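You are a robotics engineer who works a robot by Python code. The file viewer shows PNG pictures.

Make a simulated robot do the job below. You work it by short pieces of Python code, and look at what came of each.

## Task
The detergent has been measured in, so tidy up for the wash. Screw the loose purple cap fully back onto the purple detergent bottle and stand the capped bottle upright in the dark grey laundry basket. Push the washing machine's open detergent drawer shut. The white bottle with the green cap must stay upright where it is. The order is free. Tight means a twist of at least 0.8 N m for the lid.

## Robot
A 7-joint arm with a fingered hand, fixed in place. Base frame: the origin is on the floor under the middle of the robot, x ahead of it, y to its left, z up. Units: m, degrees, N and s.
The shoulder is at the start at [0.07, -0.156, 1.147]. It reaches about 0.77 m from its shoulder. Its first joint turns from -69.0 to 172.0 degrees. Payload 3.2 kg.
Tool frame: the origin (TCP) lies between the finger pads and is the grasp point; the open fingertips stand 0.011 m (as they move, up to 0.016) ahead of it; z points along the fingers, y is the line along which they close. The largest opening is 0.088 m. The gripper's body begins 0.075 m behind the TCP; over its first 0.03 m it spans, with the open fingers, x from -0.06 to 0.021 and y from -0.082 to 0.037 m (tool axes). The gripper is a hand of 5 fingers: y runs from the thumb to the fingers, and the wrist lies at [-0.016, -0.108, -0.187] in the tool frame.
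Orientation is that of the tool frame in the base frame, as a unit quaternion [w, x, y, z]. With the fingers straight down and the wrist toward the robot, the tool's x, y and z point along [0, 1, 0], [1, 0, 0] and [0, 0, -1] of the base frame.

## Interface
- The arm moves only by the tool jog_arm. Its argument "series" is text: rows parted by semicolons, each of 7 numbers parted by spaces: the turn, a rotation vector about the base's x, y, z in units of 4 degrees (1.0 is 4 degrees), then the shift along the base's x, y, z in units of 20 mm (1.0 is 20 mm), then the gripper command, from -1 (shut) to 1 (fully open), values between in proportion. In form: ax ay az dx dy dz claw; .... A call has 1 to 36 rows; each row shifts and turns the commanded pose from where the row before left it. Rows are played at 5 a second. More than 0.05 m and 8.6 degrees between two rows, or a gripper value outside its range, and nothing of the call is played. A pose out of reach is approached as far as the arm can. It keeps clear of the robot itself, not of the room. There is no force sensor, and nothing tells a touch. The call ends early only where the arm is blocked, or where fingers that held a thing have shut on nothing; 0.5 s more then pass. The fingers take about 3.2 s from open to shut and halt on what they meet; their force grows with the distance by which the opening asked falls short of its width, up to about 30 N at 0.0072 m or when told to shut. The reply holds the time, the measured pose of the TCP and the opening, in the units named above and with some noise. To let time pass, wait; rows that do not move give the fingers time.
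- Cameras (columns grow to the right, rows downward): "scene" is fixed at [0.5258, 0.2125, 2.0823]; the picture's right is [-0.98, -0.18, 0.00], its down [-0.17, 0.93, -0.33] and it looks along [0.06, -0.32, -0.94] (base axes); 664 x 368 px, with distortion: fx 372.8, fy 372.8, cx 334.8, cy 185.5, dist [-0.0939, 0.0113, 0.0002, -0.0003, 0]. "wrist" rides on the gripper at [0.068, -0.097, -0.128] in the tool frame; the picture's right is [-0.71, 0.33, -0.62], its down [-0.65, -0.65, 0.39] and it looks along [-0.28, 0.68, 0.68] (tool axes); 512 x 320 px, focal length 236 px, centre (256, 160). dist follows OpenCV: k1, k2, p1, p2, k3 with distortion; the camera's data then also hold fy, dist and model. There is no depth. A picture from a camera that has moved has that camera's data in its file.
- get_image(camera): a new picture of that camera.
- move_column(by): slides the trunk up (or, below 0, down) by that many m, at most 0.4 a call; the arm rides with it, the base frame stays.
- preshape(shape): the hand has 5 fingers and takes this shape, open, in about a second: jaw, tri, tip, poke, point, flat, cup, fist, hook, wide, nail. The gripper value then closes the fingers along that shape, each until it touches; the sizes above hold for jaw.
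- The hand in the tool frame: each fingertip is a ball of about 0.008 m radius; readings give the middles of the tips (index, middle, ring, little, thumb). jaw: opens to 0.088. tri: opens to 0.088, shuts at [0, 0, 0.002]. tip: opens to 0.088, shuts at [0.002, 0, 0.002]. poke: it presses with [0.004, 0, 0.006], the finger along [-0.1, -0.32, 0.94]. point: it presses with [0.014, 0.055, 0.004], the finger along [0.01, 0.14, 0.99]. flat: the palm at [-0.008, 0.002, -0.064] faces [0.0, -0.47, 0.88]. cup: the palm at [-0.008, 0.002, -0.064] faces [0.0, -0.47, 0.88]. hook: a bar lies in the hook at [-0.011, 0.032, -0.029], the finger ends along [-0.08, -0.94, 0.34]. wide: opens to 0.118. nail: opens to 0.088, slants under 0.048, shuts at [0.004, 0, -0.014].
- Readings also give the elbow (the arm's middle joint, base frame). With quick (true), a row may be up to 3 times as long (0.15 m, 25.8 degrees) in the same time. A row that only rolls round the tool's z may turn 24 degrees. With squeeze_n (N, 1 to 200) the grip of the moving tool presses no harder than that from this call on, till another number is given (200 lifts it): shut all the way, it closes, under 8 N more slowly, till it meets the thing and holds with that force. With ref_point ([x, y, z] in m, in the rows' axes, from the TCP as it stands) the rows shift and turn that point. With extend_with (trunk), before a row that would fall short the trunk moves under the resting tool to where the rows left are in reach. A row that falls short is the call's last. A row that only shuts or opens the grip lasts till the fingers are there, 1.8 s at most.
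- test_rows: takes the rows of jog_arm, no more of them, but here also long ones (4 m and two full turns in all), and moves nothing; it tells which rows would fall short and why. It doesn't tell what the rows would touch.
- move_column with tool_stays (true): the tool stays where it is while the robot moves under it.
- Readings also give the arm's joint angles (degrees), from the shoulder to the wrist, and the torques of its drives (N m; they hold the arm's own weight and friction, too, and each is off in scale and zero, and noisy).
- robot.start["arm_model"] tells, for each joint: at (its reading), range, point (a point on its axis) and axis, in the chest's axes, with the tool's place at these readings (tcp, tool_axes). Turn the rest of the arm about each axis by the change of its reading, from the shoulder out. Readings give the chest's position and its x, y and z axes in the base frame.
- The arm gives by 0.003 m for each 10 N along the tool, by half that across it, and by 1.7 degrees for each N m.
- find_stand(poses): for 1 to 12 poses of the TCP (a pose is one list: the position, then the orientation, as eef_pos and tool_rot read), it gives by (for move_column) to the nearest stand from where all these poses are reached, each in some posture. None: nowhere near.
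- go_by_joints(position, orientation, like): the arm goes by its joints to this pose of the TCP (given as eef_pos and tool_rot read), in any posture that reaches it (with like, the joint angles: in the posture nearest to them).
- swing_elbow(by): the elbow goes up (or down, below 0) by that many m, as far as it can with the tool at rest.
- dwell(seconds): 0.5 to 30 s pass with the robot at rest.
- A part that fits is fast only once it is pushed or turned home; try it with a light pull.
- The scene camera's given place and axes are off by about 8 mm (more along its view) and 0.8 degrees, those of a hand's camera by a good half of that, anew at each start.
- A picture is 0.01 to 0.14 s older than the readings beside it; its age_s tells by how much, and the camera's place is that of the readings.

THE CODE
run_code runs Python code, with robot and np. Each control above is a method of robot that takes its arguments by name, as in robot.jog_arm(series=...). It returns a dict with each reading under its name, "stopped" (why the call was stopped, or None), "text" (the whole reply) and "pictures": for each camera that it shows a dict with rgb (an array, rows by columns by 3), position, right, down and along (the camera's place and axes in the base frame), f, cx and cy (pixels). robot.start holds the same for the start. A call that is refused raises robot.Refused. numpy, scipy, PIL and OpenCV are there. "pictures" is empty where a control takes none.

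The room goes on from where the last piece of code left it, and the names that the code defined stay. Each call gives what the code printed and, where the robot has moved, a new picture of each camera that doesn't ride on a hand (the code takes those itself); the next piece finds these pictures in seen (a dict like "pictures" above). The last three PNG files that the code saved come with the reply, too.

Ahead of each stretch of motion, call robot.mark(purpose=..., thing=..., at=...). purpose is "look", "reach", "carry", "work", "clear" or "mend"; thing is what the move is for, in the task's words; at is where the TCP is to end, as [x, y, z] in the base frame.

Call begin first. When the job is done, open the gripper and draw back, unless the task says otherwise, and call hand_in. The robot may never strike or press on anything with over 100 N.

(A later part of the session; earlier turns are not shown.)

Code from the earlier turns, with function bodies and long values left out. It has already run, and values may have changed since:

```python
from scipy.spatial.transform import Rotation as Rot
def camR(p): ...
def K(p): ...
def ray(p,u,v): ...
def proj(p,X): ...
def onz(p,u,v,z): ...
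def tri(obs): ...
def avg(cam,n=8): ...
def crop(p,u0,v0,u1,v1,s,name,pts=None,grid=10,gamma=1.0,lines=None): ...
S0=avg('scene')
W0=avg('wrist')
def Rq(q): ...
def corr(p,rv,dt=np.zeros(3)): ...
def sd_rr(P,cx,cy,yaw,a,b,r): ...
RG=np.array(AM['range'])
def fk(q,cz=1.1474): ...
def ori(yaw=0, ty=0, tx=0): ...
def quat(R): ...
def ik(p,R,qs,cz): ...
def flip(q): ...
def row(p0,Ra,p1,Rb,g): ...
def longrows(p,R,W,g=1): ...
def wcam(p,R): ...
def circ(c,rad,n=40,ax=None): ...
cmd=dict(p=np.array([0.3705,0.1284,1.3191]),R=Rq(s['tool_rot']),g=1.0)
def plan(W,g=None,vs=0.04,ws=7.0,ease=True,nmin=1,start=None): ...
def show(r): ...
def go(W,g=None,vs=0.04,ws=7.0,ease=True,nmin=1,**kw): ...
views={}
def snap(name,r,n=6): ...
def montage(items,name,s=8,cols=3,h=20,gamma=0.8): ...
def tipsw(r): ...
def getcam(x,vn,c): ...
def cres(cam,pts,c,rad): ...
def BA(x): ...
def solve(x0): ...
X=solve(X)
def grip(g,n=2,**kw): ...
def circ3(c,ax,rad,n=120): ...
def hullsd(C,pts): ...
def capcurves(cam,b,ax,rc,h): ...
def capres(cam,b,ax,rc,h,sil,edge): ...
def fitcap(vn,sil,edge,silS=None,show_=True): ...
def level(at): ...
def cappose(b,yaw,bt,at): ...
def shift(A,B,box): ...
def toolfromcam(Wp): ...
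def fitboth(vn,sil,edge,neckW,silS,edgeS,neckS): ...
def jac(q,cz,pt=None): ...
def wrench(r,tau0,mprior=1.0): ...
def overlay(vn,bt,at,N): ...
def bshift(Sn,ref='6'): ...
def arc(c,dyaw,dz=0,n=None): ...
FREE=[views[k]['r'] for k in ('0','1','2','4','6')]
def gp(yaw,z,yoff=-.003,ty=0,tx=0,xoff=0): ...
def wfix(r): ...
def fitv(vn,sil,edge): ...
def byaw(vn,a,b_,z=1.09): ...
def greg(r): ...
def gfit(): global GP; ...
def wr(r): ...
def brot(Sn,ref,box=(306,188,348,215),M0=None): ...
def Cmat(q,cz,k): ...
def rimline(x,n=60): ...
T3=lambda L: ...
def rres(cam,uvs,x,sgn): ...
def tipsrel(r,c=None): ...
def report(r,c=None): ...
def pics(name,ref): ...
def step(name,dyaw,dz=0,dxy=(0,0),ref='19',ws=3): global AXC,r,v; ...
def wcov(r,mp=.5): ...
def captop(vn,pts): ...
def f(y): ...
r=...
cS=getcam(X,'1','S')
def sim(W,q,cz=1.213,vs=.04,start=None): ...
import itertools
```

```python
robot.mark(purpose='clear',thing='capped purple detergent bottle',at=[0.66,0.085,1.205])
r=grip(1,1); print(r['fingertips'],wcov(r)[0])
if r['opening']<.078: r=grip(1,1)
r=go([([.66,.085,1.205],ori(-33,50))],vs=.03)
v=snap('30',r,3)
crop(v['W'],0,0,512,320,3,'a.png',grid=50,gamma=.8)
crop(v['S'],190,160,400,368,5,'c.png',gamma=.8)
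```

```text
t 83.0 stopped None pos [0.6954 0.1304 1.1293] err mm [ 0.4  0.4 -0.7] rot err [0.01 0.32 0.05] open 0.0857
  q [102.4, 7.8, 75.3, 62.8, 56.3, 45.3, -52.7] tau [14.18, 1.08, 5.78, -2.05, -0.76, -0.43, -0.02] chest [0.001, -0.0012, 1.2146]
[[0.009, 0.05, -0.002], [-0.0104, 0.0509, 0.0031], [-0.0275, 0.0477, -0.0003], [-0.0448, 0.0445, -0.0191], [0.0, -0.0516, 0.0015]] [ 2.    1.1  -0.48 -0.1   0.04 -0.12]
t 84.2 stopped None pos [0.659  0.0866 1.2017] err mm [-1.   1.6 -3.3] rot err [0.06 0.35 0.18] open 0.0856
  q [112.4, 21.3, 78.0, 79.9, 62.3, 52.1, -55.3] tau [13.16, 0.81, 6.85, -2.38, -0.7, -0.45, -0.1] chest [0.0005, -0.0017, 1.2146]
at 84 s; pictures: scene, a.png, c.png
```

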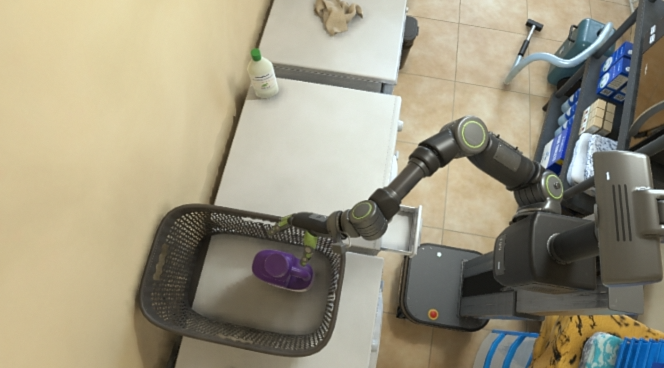

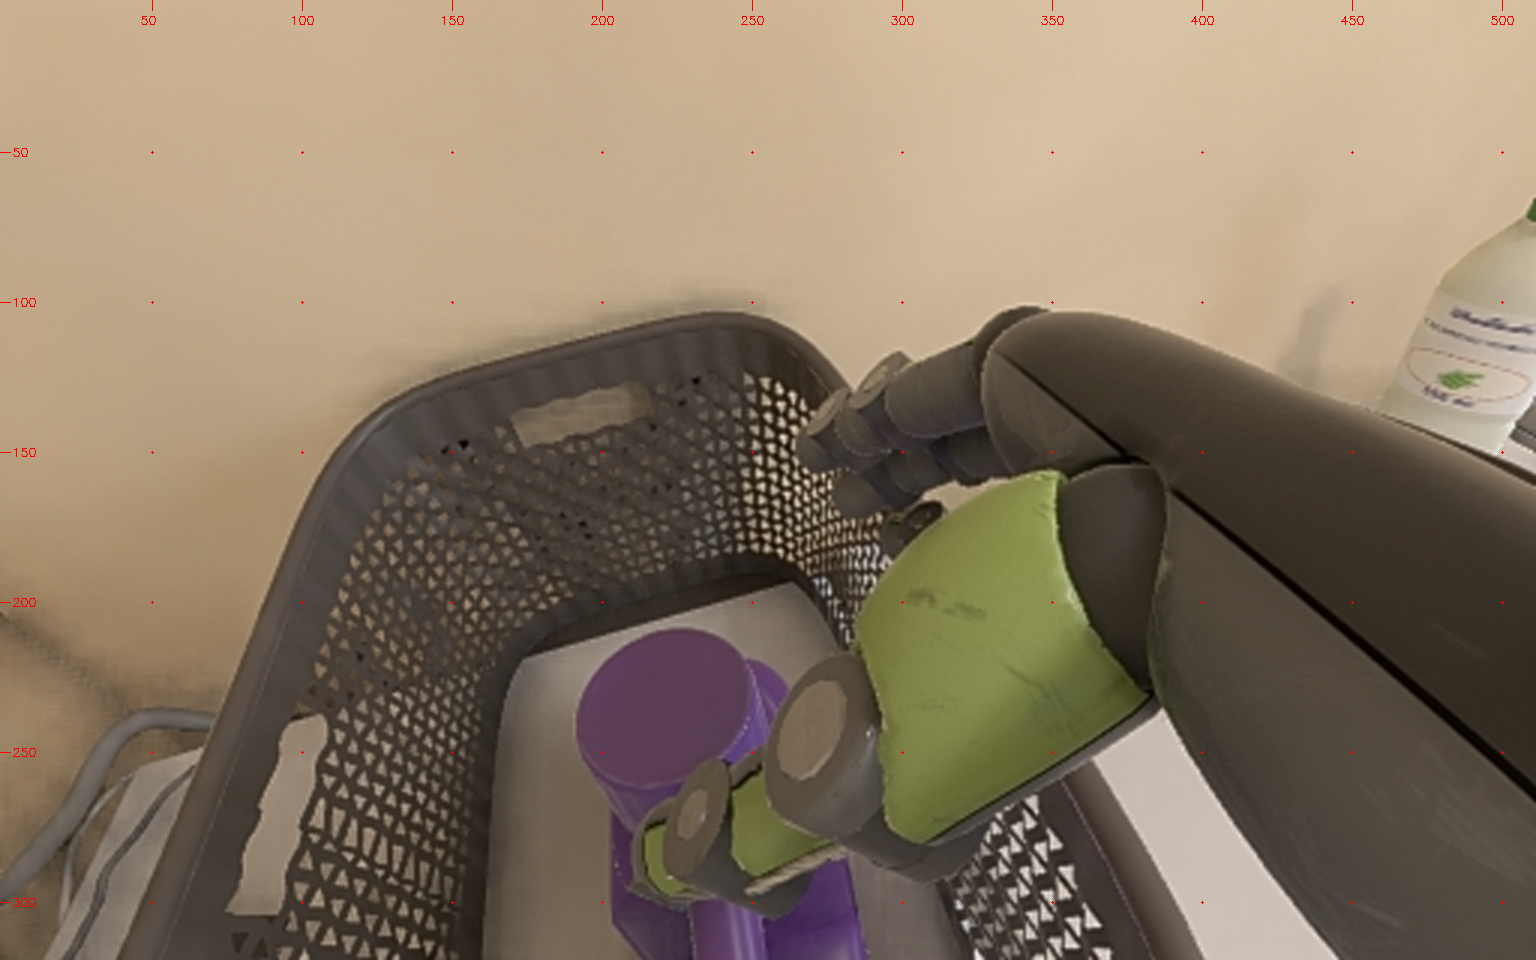

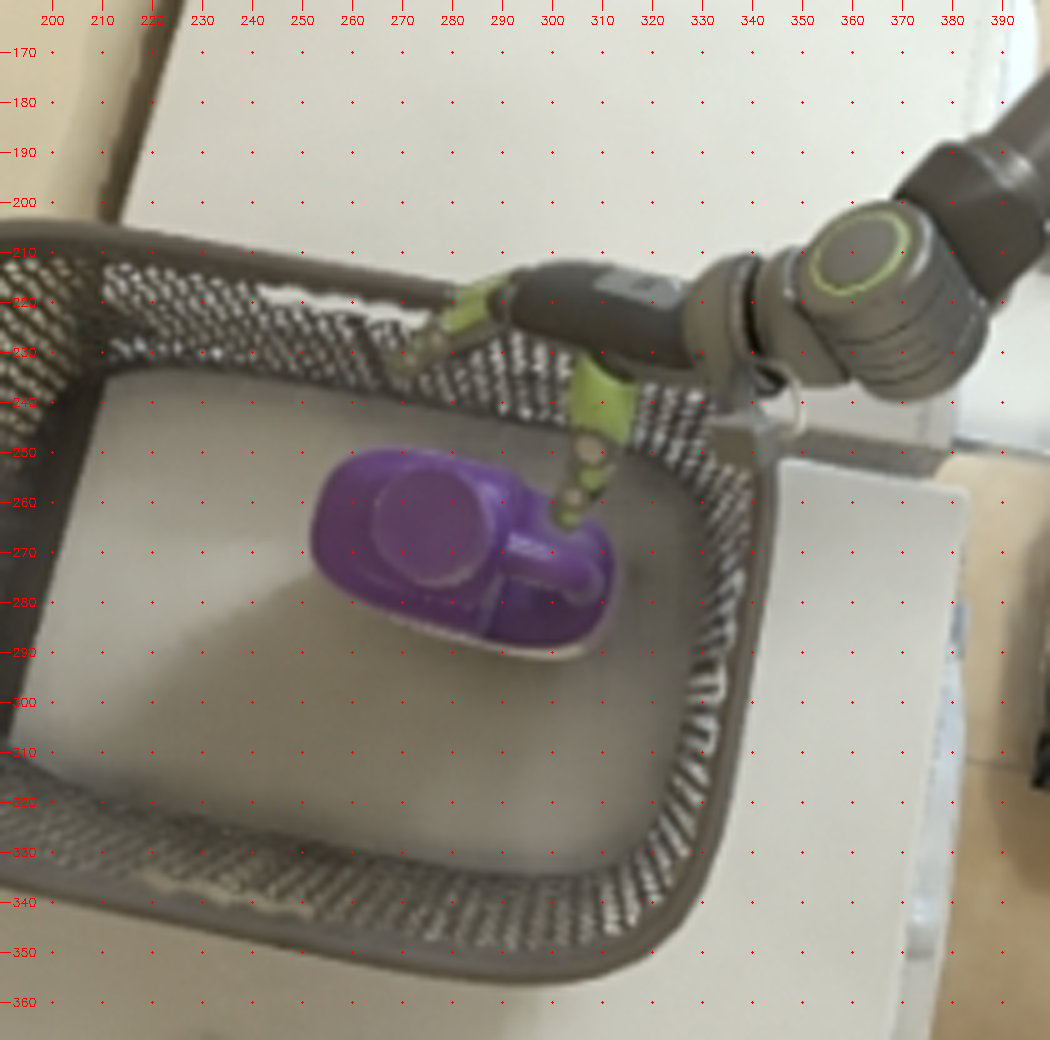

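```python
robot.mark(purpose='reach',thing='detergent drawer',at=[0.195,-0.09,0.80])
W=[([.56,-.09,1.16],ori(-33,55)),([.44,-.21,.955],ori(-25,55)),([.235,-.215,.895],ori(-8,55)),([.192,-.15,.84],ori(-8,55))]
rows,_=plan(W); t=robot.test_rows(series='; '.join(rows+['0 0 0 0 3 -2 1','0 0 0 8 0 0 1']))['text']; print(len(rows),t)
if t.startswith('every'):
    r=go(W); print(r['text'],wcov(r)[0])
    v=snap('31',r,4)
    crop(v['W'],0,0,512,320,3,'a.png',grid=50)
    crop(v['S'],350,130,560,290,6,'c.png')
```

```text
23 every row is in reach
fingertips at the last pose, as now bent (base frame): [[0.402, -0.092, 0.808], [0.402, -0.099, 0.789], [0.398, -0.11, 0.777], [0.39, -0.136, 0.773], [0.301, -0.079, 0.798]]
t 90.0 stopped None pos [ 0.1922 -0.1512  0.8386] err mm [ 0.2 -1.2 -1.4] rot err [ 0.06  0.02 -0.12] open 0.0856
  q [85.5, 125.6, 18.6, 123.7, 14.0, -29.0, -104.4] tau [-1.28, 0.34, 1.63, 3.37, 0.04, -1.02, -0.05] chest [-0.0002, -0.0026, 1.213]
time_s: 90.0
eef_pos: [0.1922, -0.1512, 0.8386]
tool_rot: [-0.303, 0.67, 0.581, 0.349]
opening: 0.0856
shape: jaw
fingertips: [[0.009, 0.05, -0.002], [-0.0104, 0.0509, 0.0031], [-0.0275, 0.0477, -0.0003], [-0.0448, 0.0445, -0.0191], [0.0, -0.0516, 0.0015]]
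joint angles: [85.5, 125.6, 18.6, 123.7, 14.0, -29.0, -104.4]
joint torques: [-1.28, 0.34, 1.63, 3.37, 0.04, -1.02, -0.05]
elbow: [-0.0687, -0.3601, 1.1942]
joints allow a turn about the tool's z of: [50.0, -160.0]
trunk travel left (down, up): [-0.839, 0.001]
chest position: [-0.0002, -0.0026, 1.213]
chest axes: [[1.0, 0.0, 0.0007], [0.0, 1.0, 0.0017], [-0.0007, -0.0017, 1.0]] [ 3.15  2.38 -7.02  0.72 -0.53  0.19]
at 90 s; pictures: scene, a.png, c.png
```

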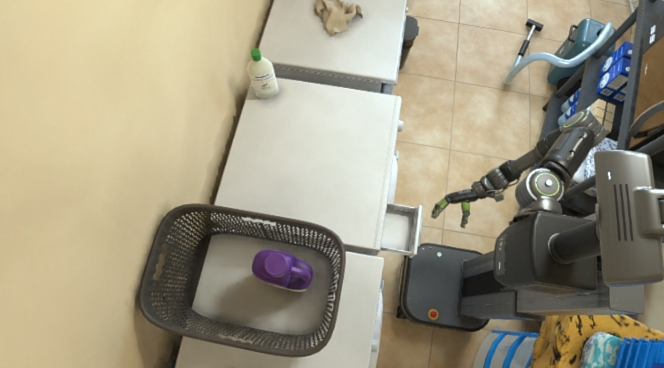

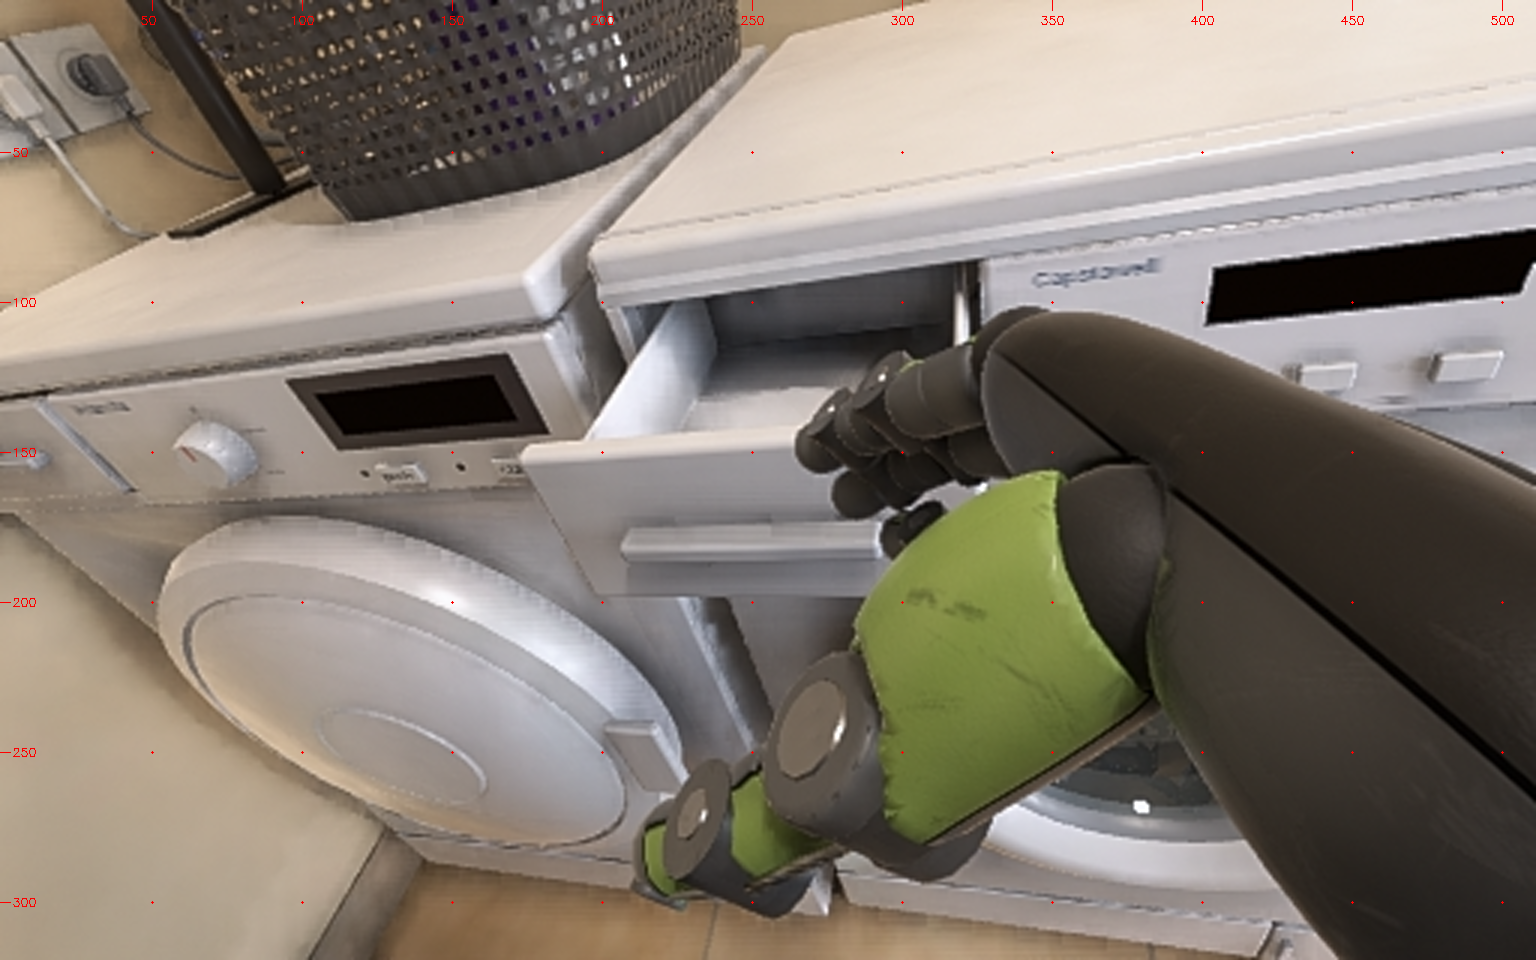

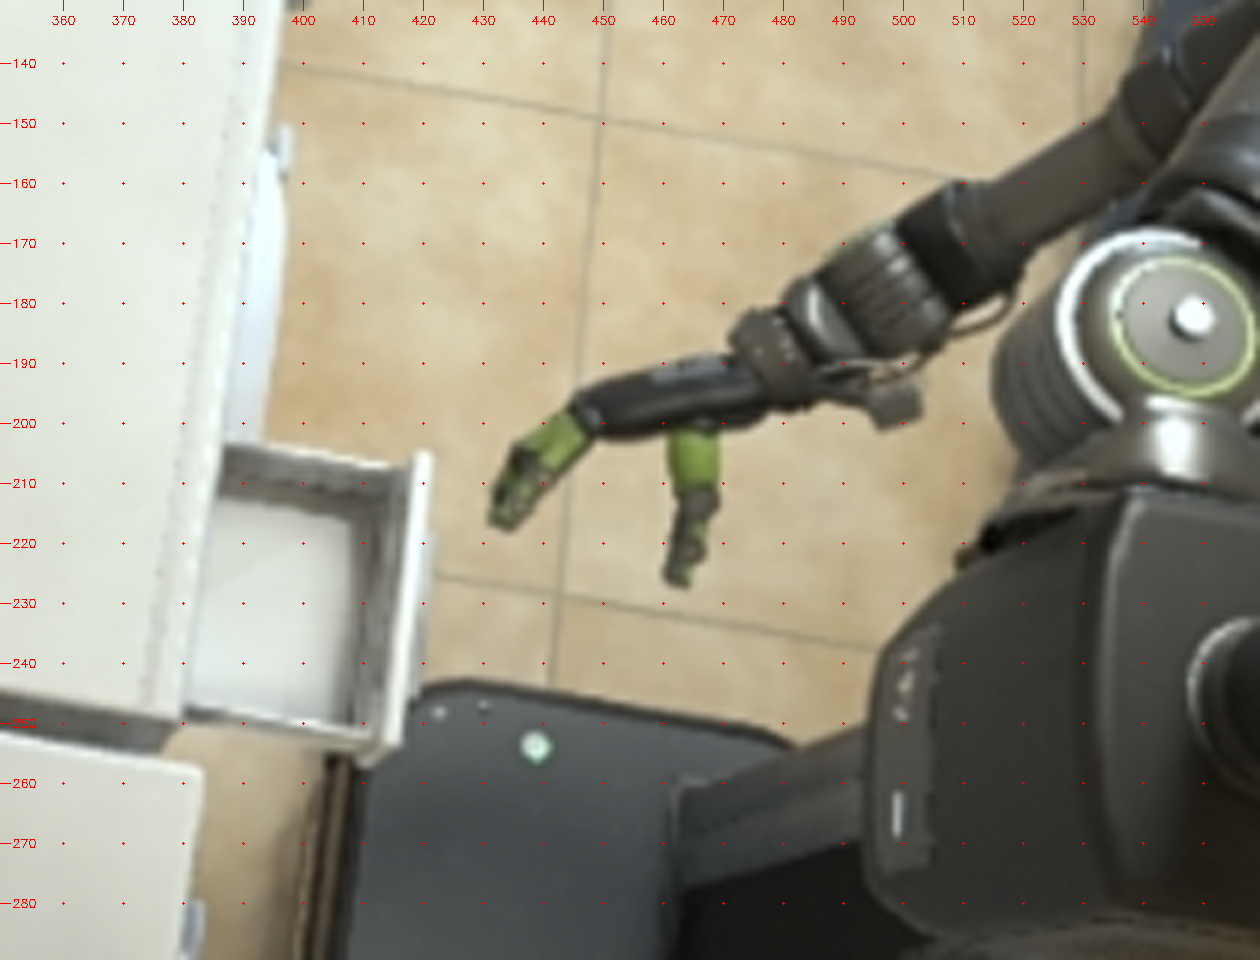

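```python
cw=wfix(r);cS=getcam(X,'31','S');t3=lambda u,v:((u+.5)/3-.5,(v+.5)/3-.5)
TL=tri([(cw,*t3(522,456)),(cS,416.3,253.8)]);print('panel top left',TL)
print('bar left',tri([(cw,*t3(622,547)),(cS,419.3,245.5)]),'bar right',tri([(cw,*t3(880,541)),(cS,422,218.5)]))
def onx(c,u,v,x):
    o,d=ray(c,u,v);return o+d*(x-o[0])/d[0]
print('panel bottom',onx(cw,*t3(598,596),TL[0][0]))
print('machine corner',tri([(cw,*t3(594,268)),(cS,379.7,249)]),'wall entry',tri([(cw,*t3(672,303)),(cS,380,247)]))
for n,uv in dict(openingTR=(978,260),openingTL=(612,306),button=(1327,375)).items(): print(n,onx(cw,*t3(*uv),.409))
FREE+= [views['30']['r'],r]
def greg(r):
    p,R,P,A=fk(np.array(r['joint angles']),r['chest position'][2])
    ms=[(P[3],3),(P[5],4),(P[3]+A[3]*.05,3),(p+R@[-.016,-.03,-.085],7),(p+R@[.068,-.097,-.128],7),(p+R@[-.016,0.03,-.03],7)]
    Y=np.zeros((7,len(ms)))
    for k,(c,n) in enumerate(ms):
        for i in range(n): Y[i,k]=A[i]@np.cross(c-P[i],[0,0,9.81])
    return np.hstack([Y,np.eye(7)])
gfit()
```

```text
panel top left (array([ 0.2839, -0.0207,  0.8207]), [0.0009, 0.0009])
bar left (array([ 0.2692, -0.0575,  0.7843]), [0.0001, 0.0001]) bar right (array([ 0.2705, -0.1579,  0.7824]), [0.0015, 0.0015])
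panel bottom [ 0.2839 -0.0203  0.7375]
machine corner (array([ 0.41  , -0.01  ,  0.8446]), [0.0003, 0.0003]) wall entry (array([ 0.4123, -0.032 ,  0.8156]), [0.0107, 0.0107])
openingTR [ 0.409  -0.1968  0.8216]
openingTL [ 0.409  -0.0118  0.8234]
button [ 0.409  -0.345   0.7449]
[ 2.0661  1.2303 -0.0162  0.1374  0.0135  0.4942 -0.0619  0.0939  0.0579  0.1899  0.0286 -0.0186  0.0088] 
 [[ 0.02  0.36 -0.09 -0.01 -0.03 -0.02 -0.02]
 [ 0.04 -0.65  0.11  0.25  0.03  0.02  0.02]
 [-0.55 -0.69 -0.1  -0.22  0.03 -0.1   0.03]
 [ 0.34  0.31  0.3   0.14 -0.    0.08 -0.06]
 [ 0.06  0.29 -0.01  0.24 -0.06  0.02  0.04]
 [ 0.12  0.31 -0.19  0.27  0.   -0.03  0.01]
 [-0.58  0.49 -0.16  0.17  0.   -0.1  -0.03]
 [ 0.31  0.5  -0.    0.09  0.04  0.03  0.03]
 [ 0.26 -0.74  0.   -0.27  0.04  0.01  0.03]
 [-0.31  0.2   0.05 -0.07  0.   -0.02 -0.01]
 [-0.45 -0.33  0.01 -0.04  0.02 -0.01  0.  ]
 [-0.15  0.34  0.21  0.08 -0.06  0.01 -0.01]
 [ 0.03 -0.07  0.24 -0.32  0.04  0.04 -0.06]
 [ 0.82 -0.23 -0.32 -0.14 -0.03  0.06 -0.  ]]
at 90 s; pictures: none, as the robot has not moved
```

```python
robot.mark(purpose='reach',thing='detergent drawer',at=[0.198,-0.098,0.795])
r=go([([.198,-.098,.795],ori(-8,55))],vs=.03); FREE.append(r); w0=wcov(r)[0]; print(w0)
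robot.mark(purpose='work',thing='detergent drawer',at=[0.336,-0.098,0.795])
r=go([([.316,-.098,.795],ori(-8,55))],vs=.013); print(wr(r),r['fingertips'])
v=snap('32',r,4)
crop(v['W'],0,0,512,320,3,'a.png',grid=50)
crop(v['S'],360,180,450,270,11,'c.png',gamma=1.6)
```

```text
t 91.3 stopped None pos [ 0.1986 -0.097   0.7946] err mm [ 0.6  1.  -0.4] rot err [-0.02 -0.05 -0.16] open 0.0856
  q [108.5, 130.2, -4.5, 117.8, 11.7, -22.0, -110.5] tau [-2.2, -1.54, 1.43, 4.59, -0.02, -1.05, -0.05] chest [-0.0002, -0.0024, 1.2131]
[ 0.19  0.15  1.03 -0.17  0.2   0.06]
t 93.8 stopped None pos [ 0.3183 -0.0978  0.7932] err mm [ 2.3  0.2 -1.8] rot err [ 0.06  0.02 -0.12] open 0.0859
  q [137.9, 122.3, -16.7, 112.4, 14.0, -10.5, -97.8] tau [2.39, -3.41, 3.06, 4.35, -0.02, -0.98, -0.05] chest [0.0002, -0.0023, 1.213]
[ 3.4464  2.0444 -3.4146  0.2271 -0.0157  0.2624] [[0.009, 0.05, -0.002], [-0.0095, 0.0521, 0.0034], [-0.0275, 0.0477, -0.0003], [-0.0453, 0.0451, -0.0191], [0.0, -0.0516, 0.0015]]
at 94 s; pictures: scene, a.png, c.png
```

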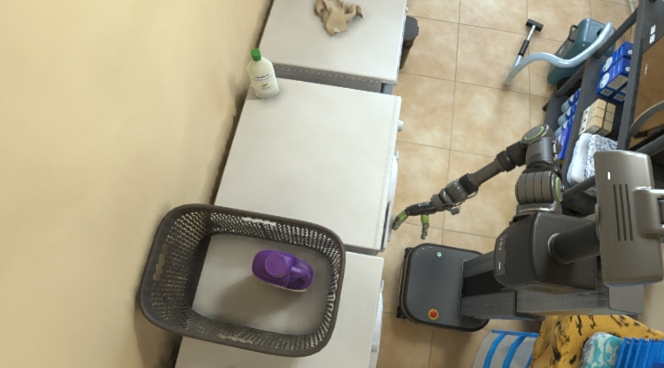

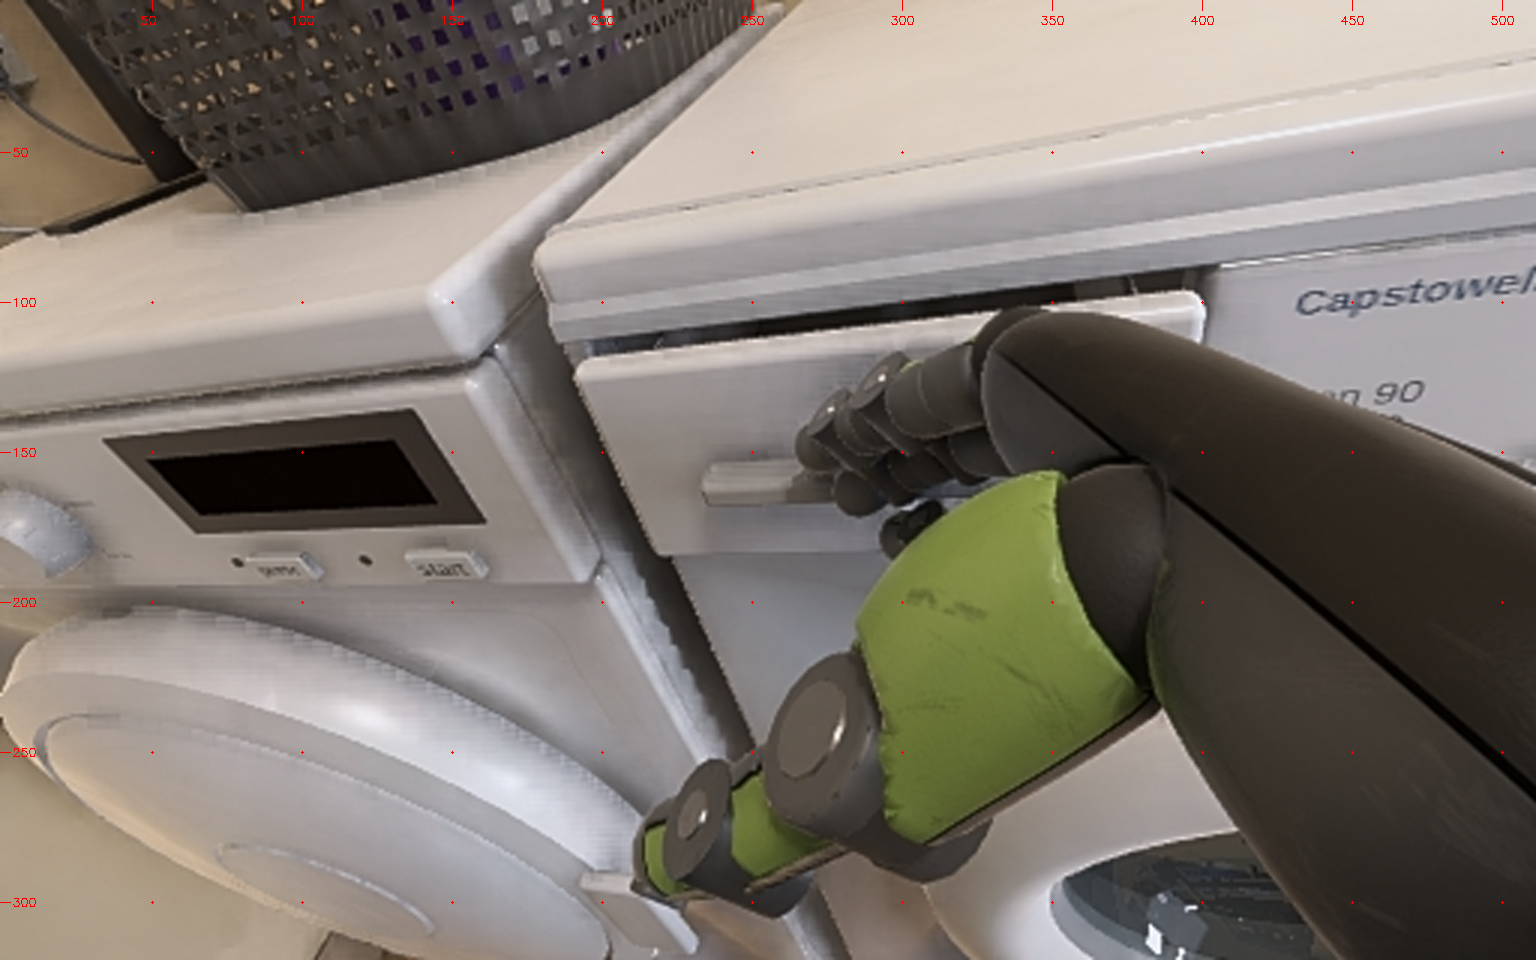

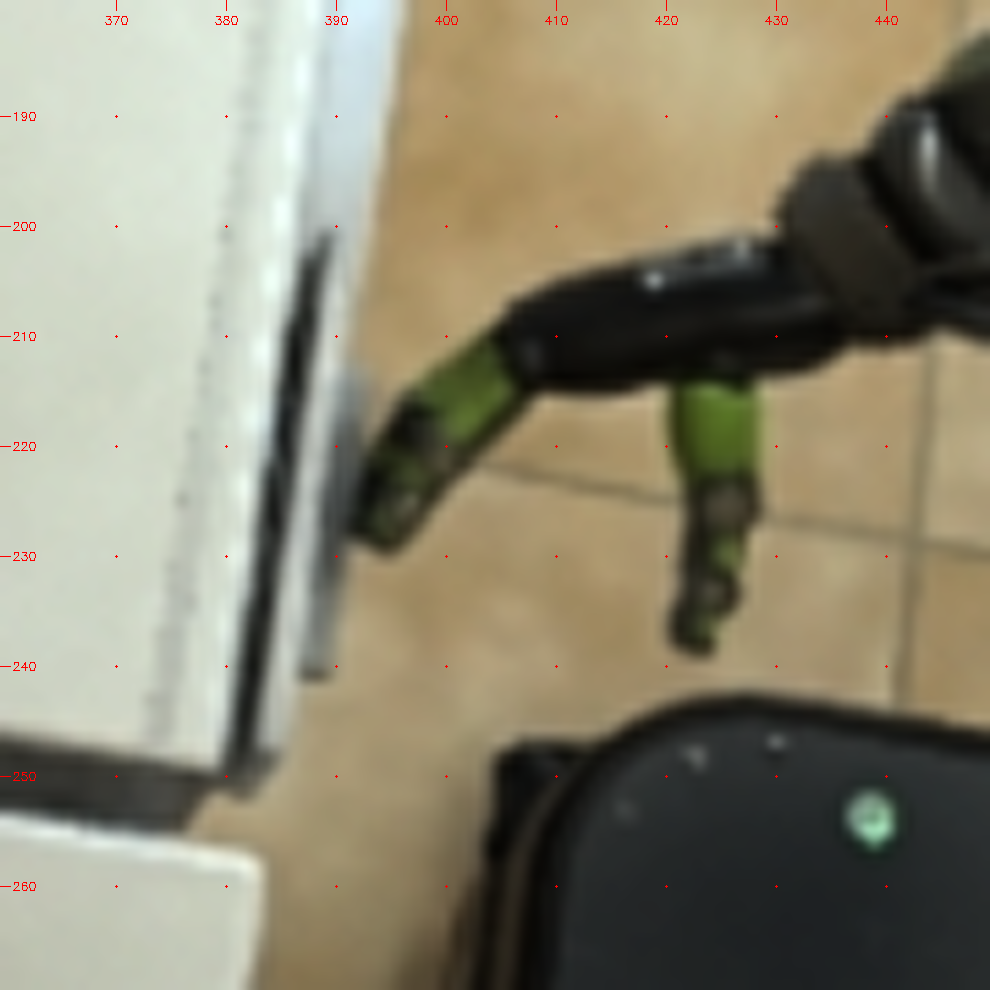

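```python
wA=wr(r)
for d in (.018,.005,.005,.004):
    r=go([(cmd['p']+[d,0,0],cmd['R'])],vs=.007); w=wr(r)-wA; print(w,r['fingertips'][:3])
    if w[0]>8 or r['stopped'] or r['fingertips'][1][1]<.046: break
v=snap('33',r,4)
crop(v['W'],0,0,512,320,3,'a.png',grid=50)
crop(v['S'],360,180,450,270,11,'c.png',gamma=1.6)
```

```text
t 94.9 stopped None pos [ 0.3336 -0.0958  0.794 ] err mm [-0.4  2.2 -1. ] rot err [ 0.06  0.02 -0.12] open 0.086
  q [143.2, 121.4, -19.8, 111.0, 14.1, -9.5, -95.8] tau [3.25, -4.58, 4.22, 4.73, 0.13, -1.0, 0.0] chest [-0.0, -0.0025, 1.2131]
[-0.7795 -2.3094  3.8475 -0.2569  0.2651  0.0016] [[0.009, 0.05, -0.002], [-0.0093, 0.0511, 0.0042], [-0.0275, 0.0477, -0.0003]]
t 95.5 stopped None pos [ 0.3376 -0.0987  0.7933] err mm [-1.4 -0.7 -1.7] rot err [-0.05 -0.01 -0.23] open 0.085
  q [144.7, 121.3, -20.8, 110.3, 14.1, -9.4, -95.2] tau [3.87, -3.65, 5.28, 4.54, 0.13, -0.83, -0.06] chest [-0.0006, -0.003, 1.2121]
[ 1.8817 -0.8245  2.2151 -0.4226  0.0086 -0.4331] [[0.009, 0.05, -0.002], [-0.0093, 0.0471, 0.0046], [-0.0275, 0.0477, -0.0003]]
t 96.3 stopped None pos [ 0.3372 -0.0967  0.7947] err mm [-6.8  1.3 -0.3] rot err [-0.09  0.04 -0.49] open 0.085
  q [145.5, 121.4, -21.2, 110.2, 14.1, -8.7, -94.8] tau [6.67, -3.25, 7.88, 4.05, 0.29, -0.65, -0.08] chest [-0.0049, -0.003, 1.2133]
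[ 9.7835 -0.2846 -0.1191 -0.4711 -0.0958 -0.4807] [[0.009, 0.05, -0.002], [-0.0095, 0.0459, 0.0034], [-0.0287, 0.0481, 0.0001]]
at 96 s; pictures: scene, a.png, c.png
```

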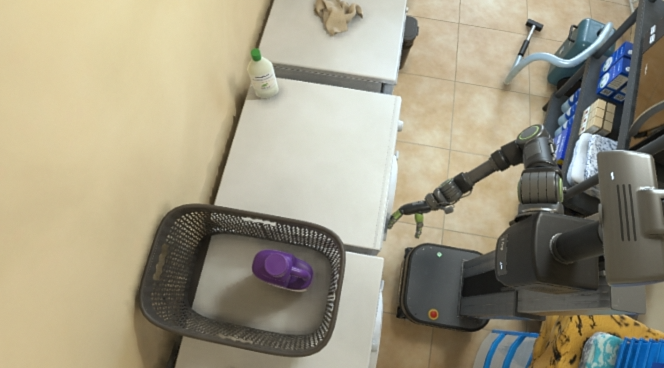

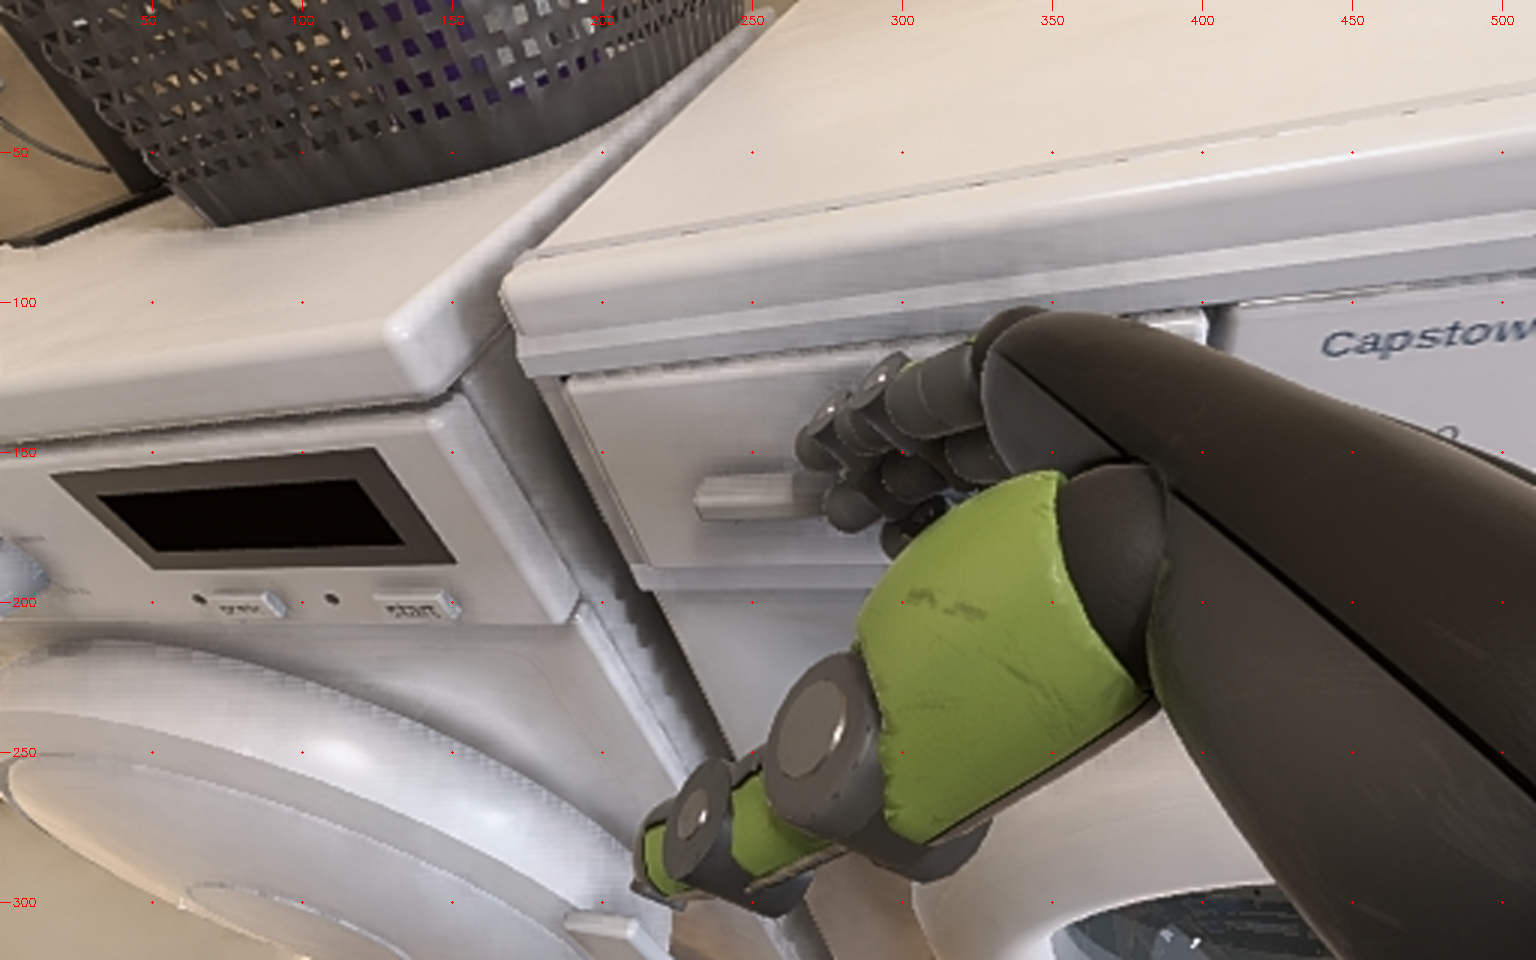

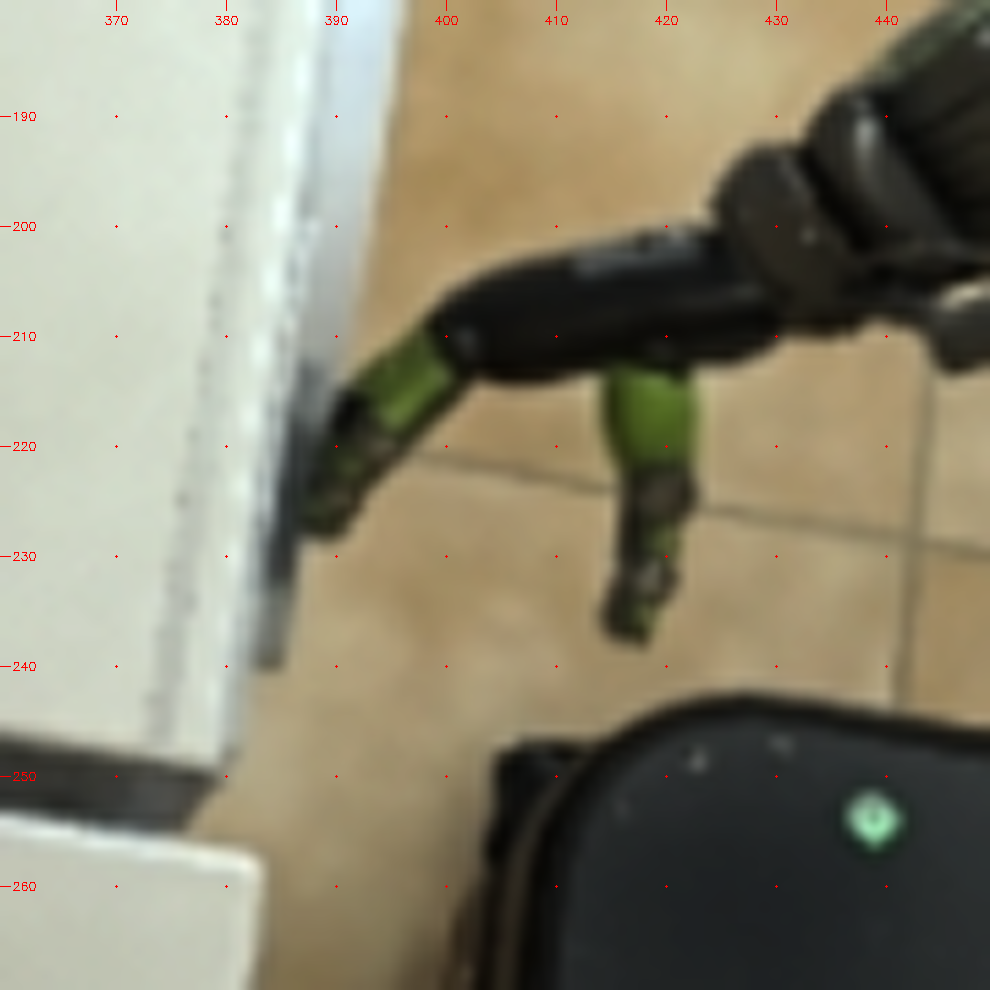

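```python
robot.mark(purpose='clear',thing='detergent drawer',at=[0.22,-0.11,0.805])
r=go([([.22,-.11,.805],cmd['R'])],vs=.03)
v=snap('34',r,6)
print('white',shift(S0,v['S'],(240,40,285,105)),'basket',shift(S0,v['S'],(135,200,185,340)),shift(S0,v['S'],(315,300,350,360)),'bottle',shift(views['30']['S'],v['S'],(248,262,295,295)))
cw=wfix(r)
crop(v['W'],0,0,512,320,3,'a.png',grid=50)
crop(v['S'],130,30,470,368,4,'c.png',grid=0)
crop(v['S'],360,180,420,270,10,'b.png',gamma=1.6)
```

```text
t 97.7 stopped None pos [ 0.218  -0.1088  0.8031] err mm [-2.   1.2 -1.9] rot err [-0.14 -0.15 -0.13] open 0.086
  q [108.6, 126.7, -1.4, 119.0, 14.3, -20.6, -108.6] tau [-0.78, -2.02, 1.45, 3.98, -0.05, -1.21, -0.01] chest [-0.0013, -0.001, 1.2132]
white (array([-0.,  0.]), 0.999) basket (array([0.26, 0.12]), 0.994) (array([ 0.73, -0.61]), 0.988) bottle (array([-0.3 ,  0.05]), 0.927)
at 98 s; pictures: scene, a.png, c.png, b.png
```

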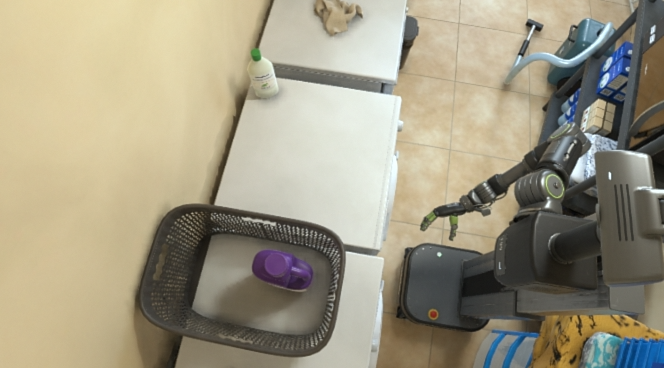

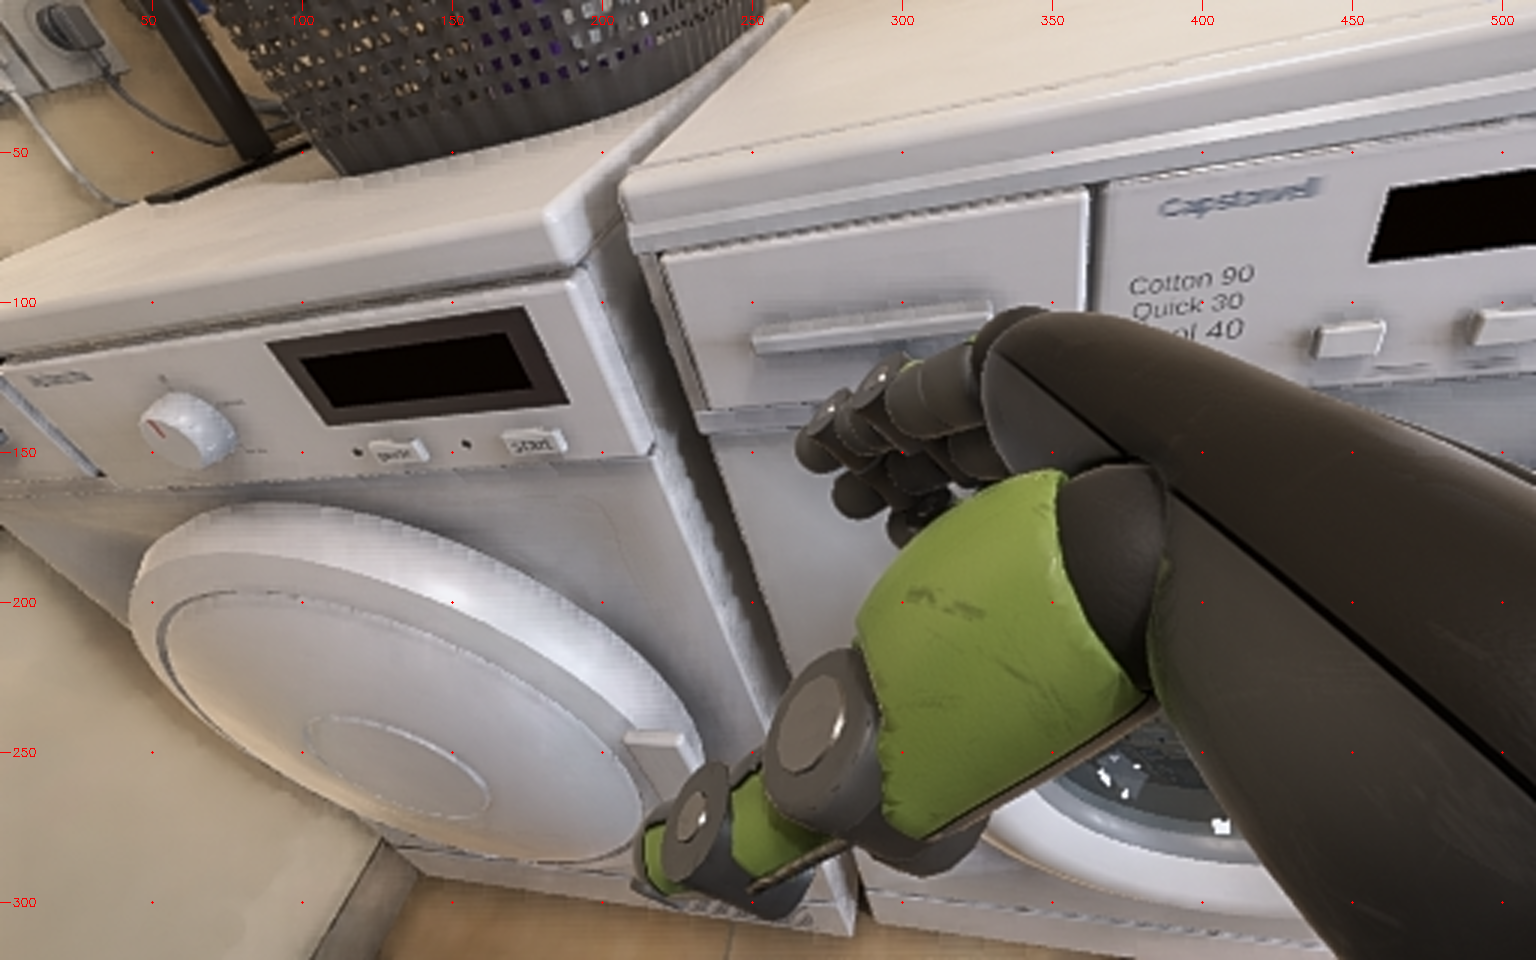

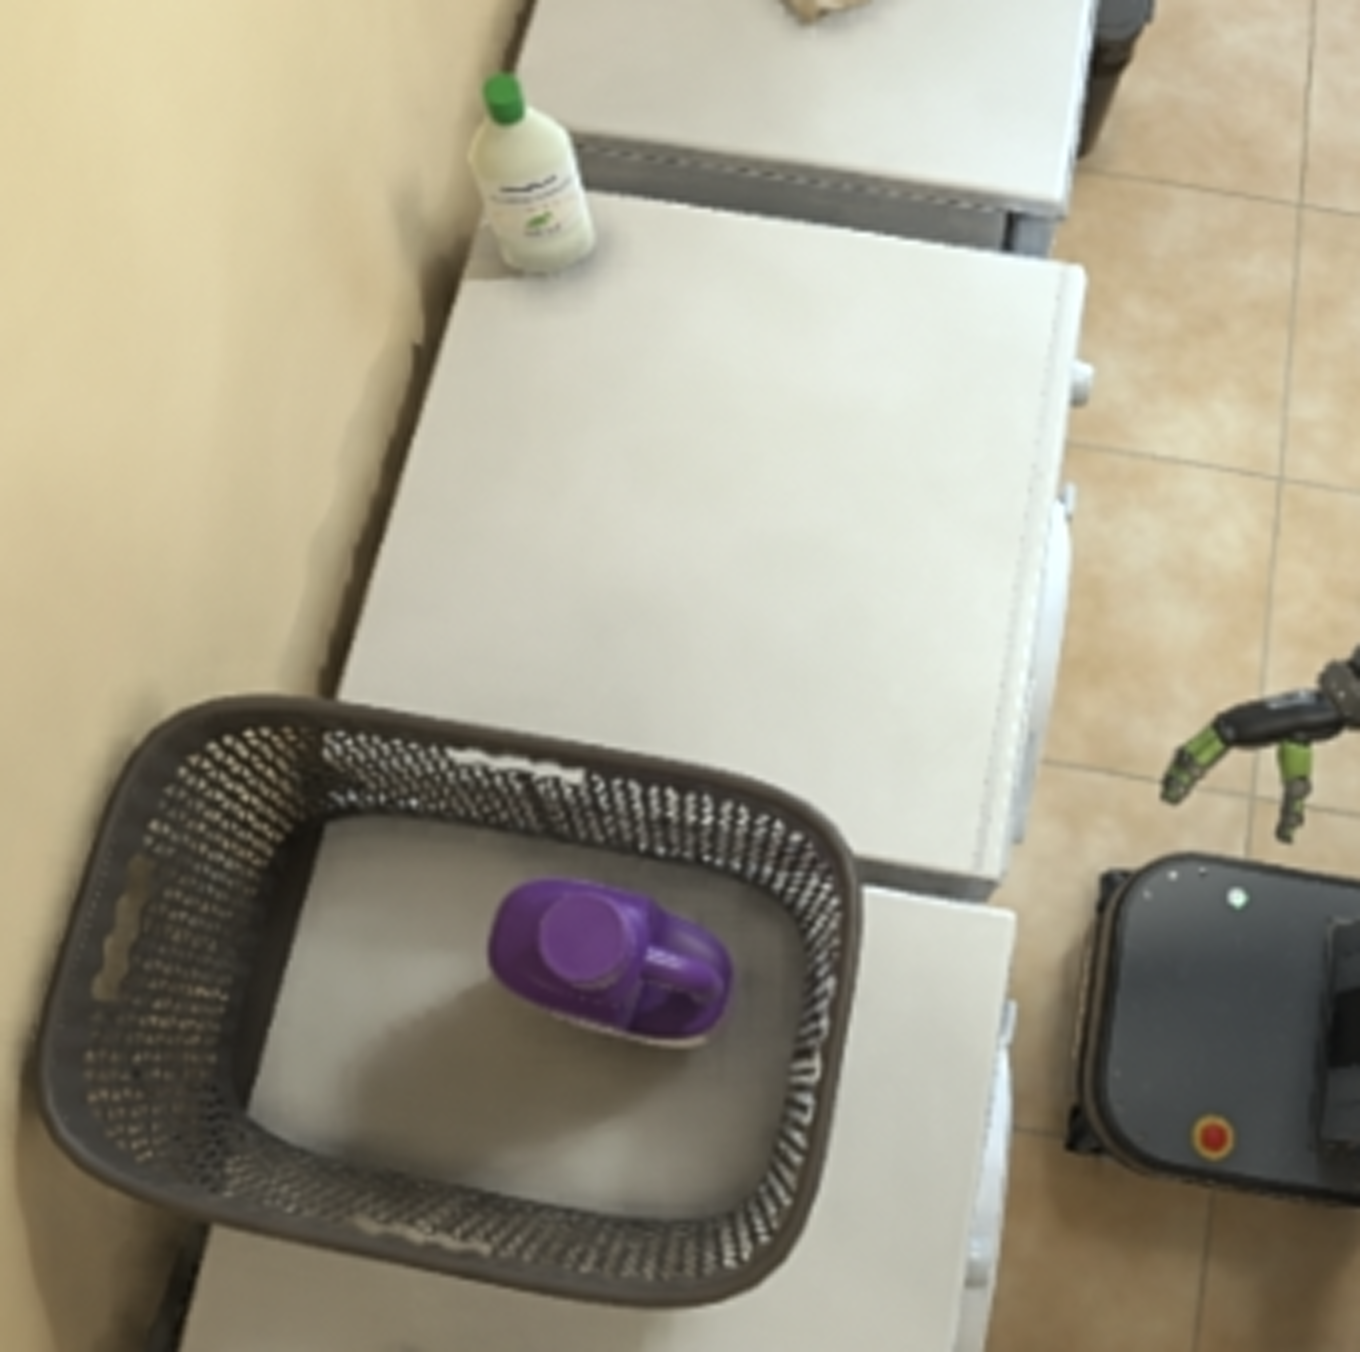

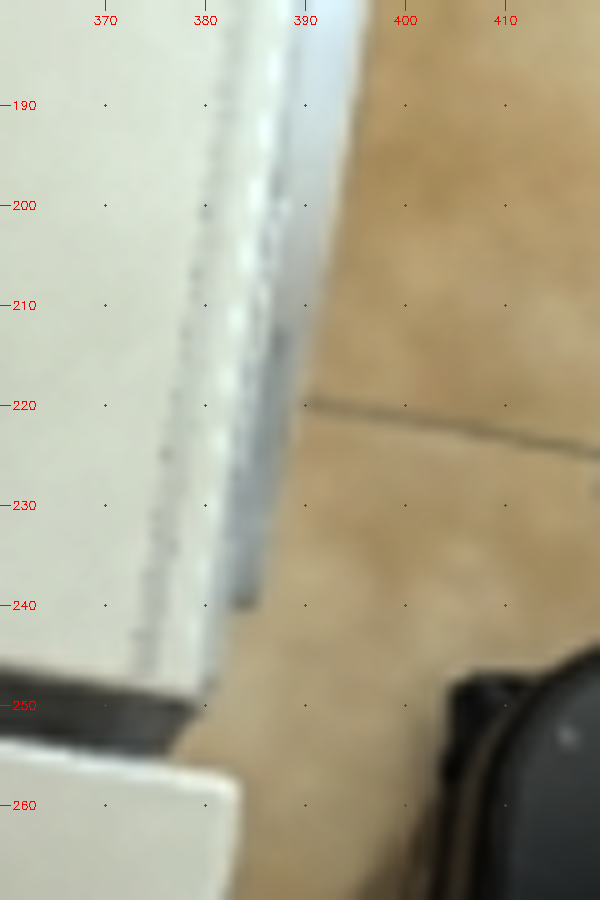

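Request:
hand_in()

```text
Handed in.
```

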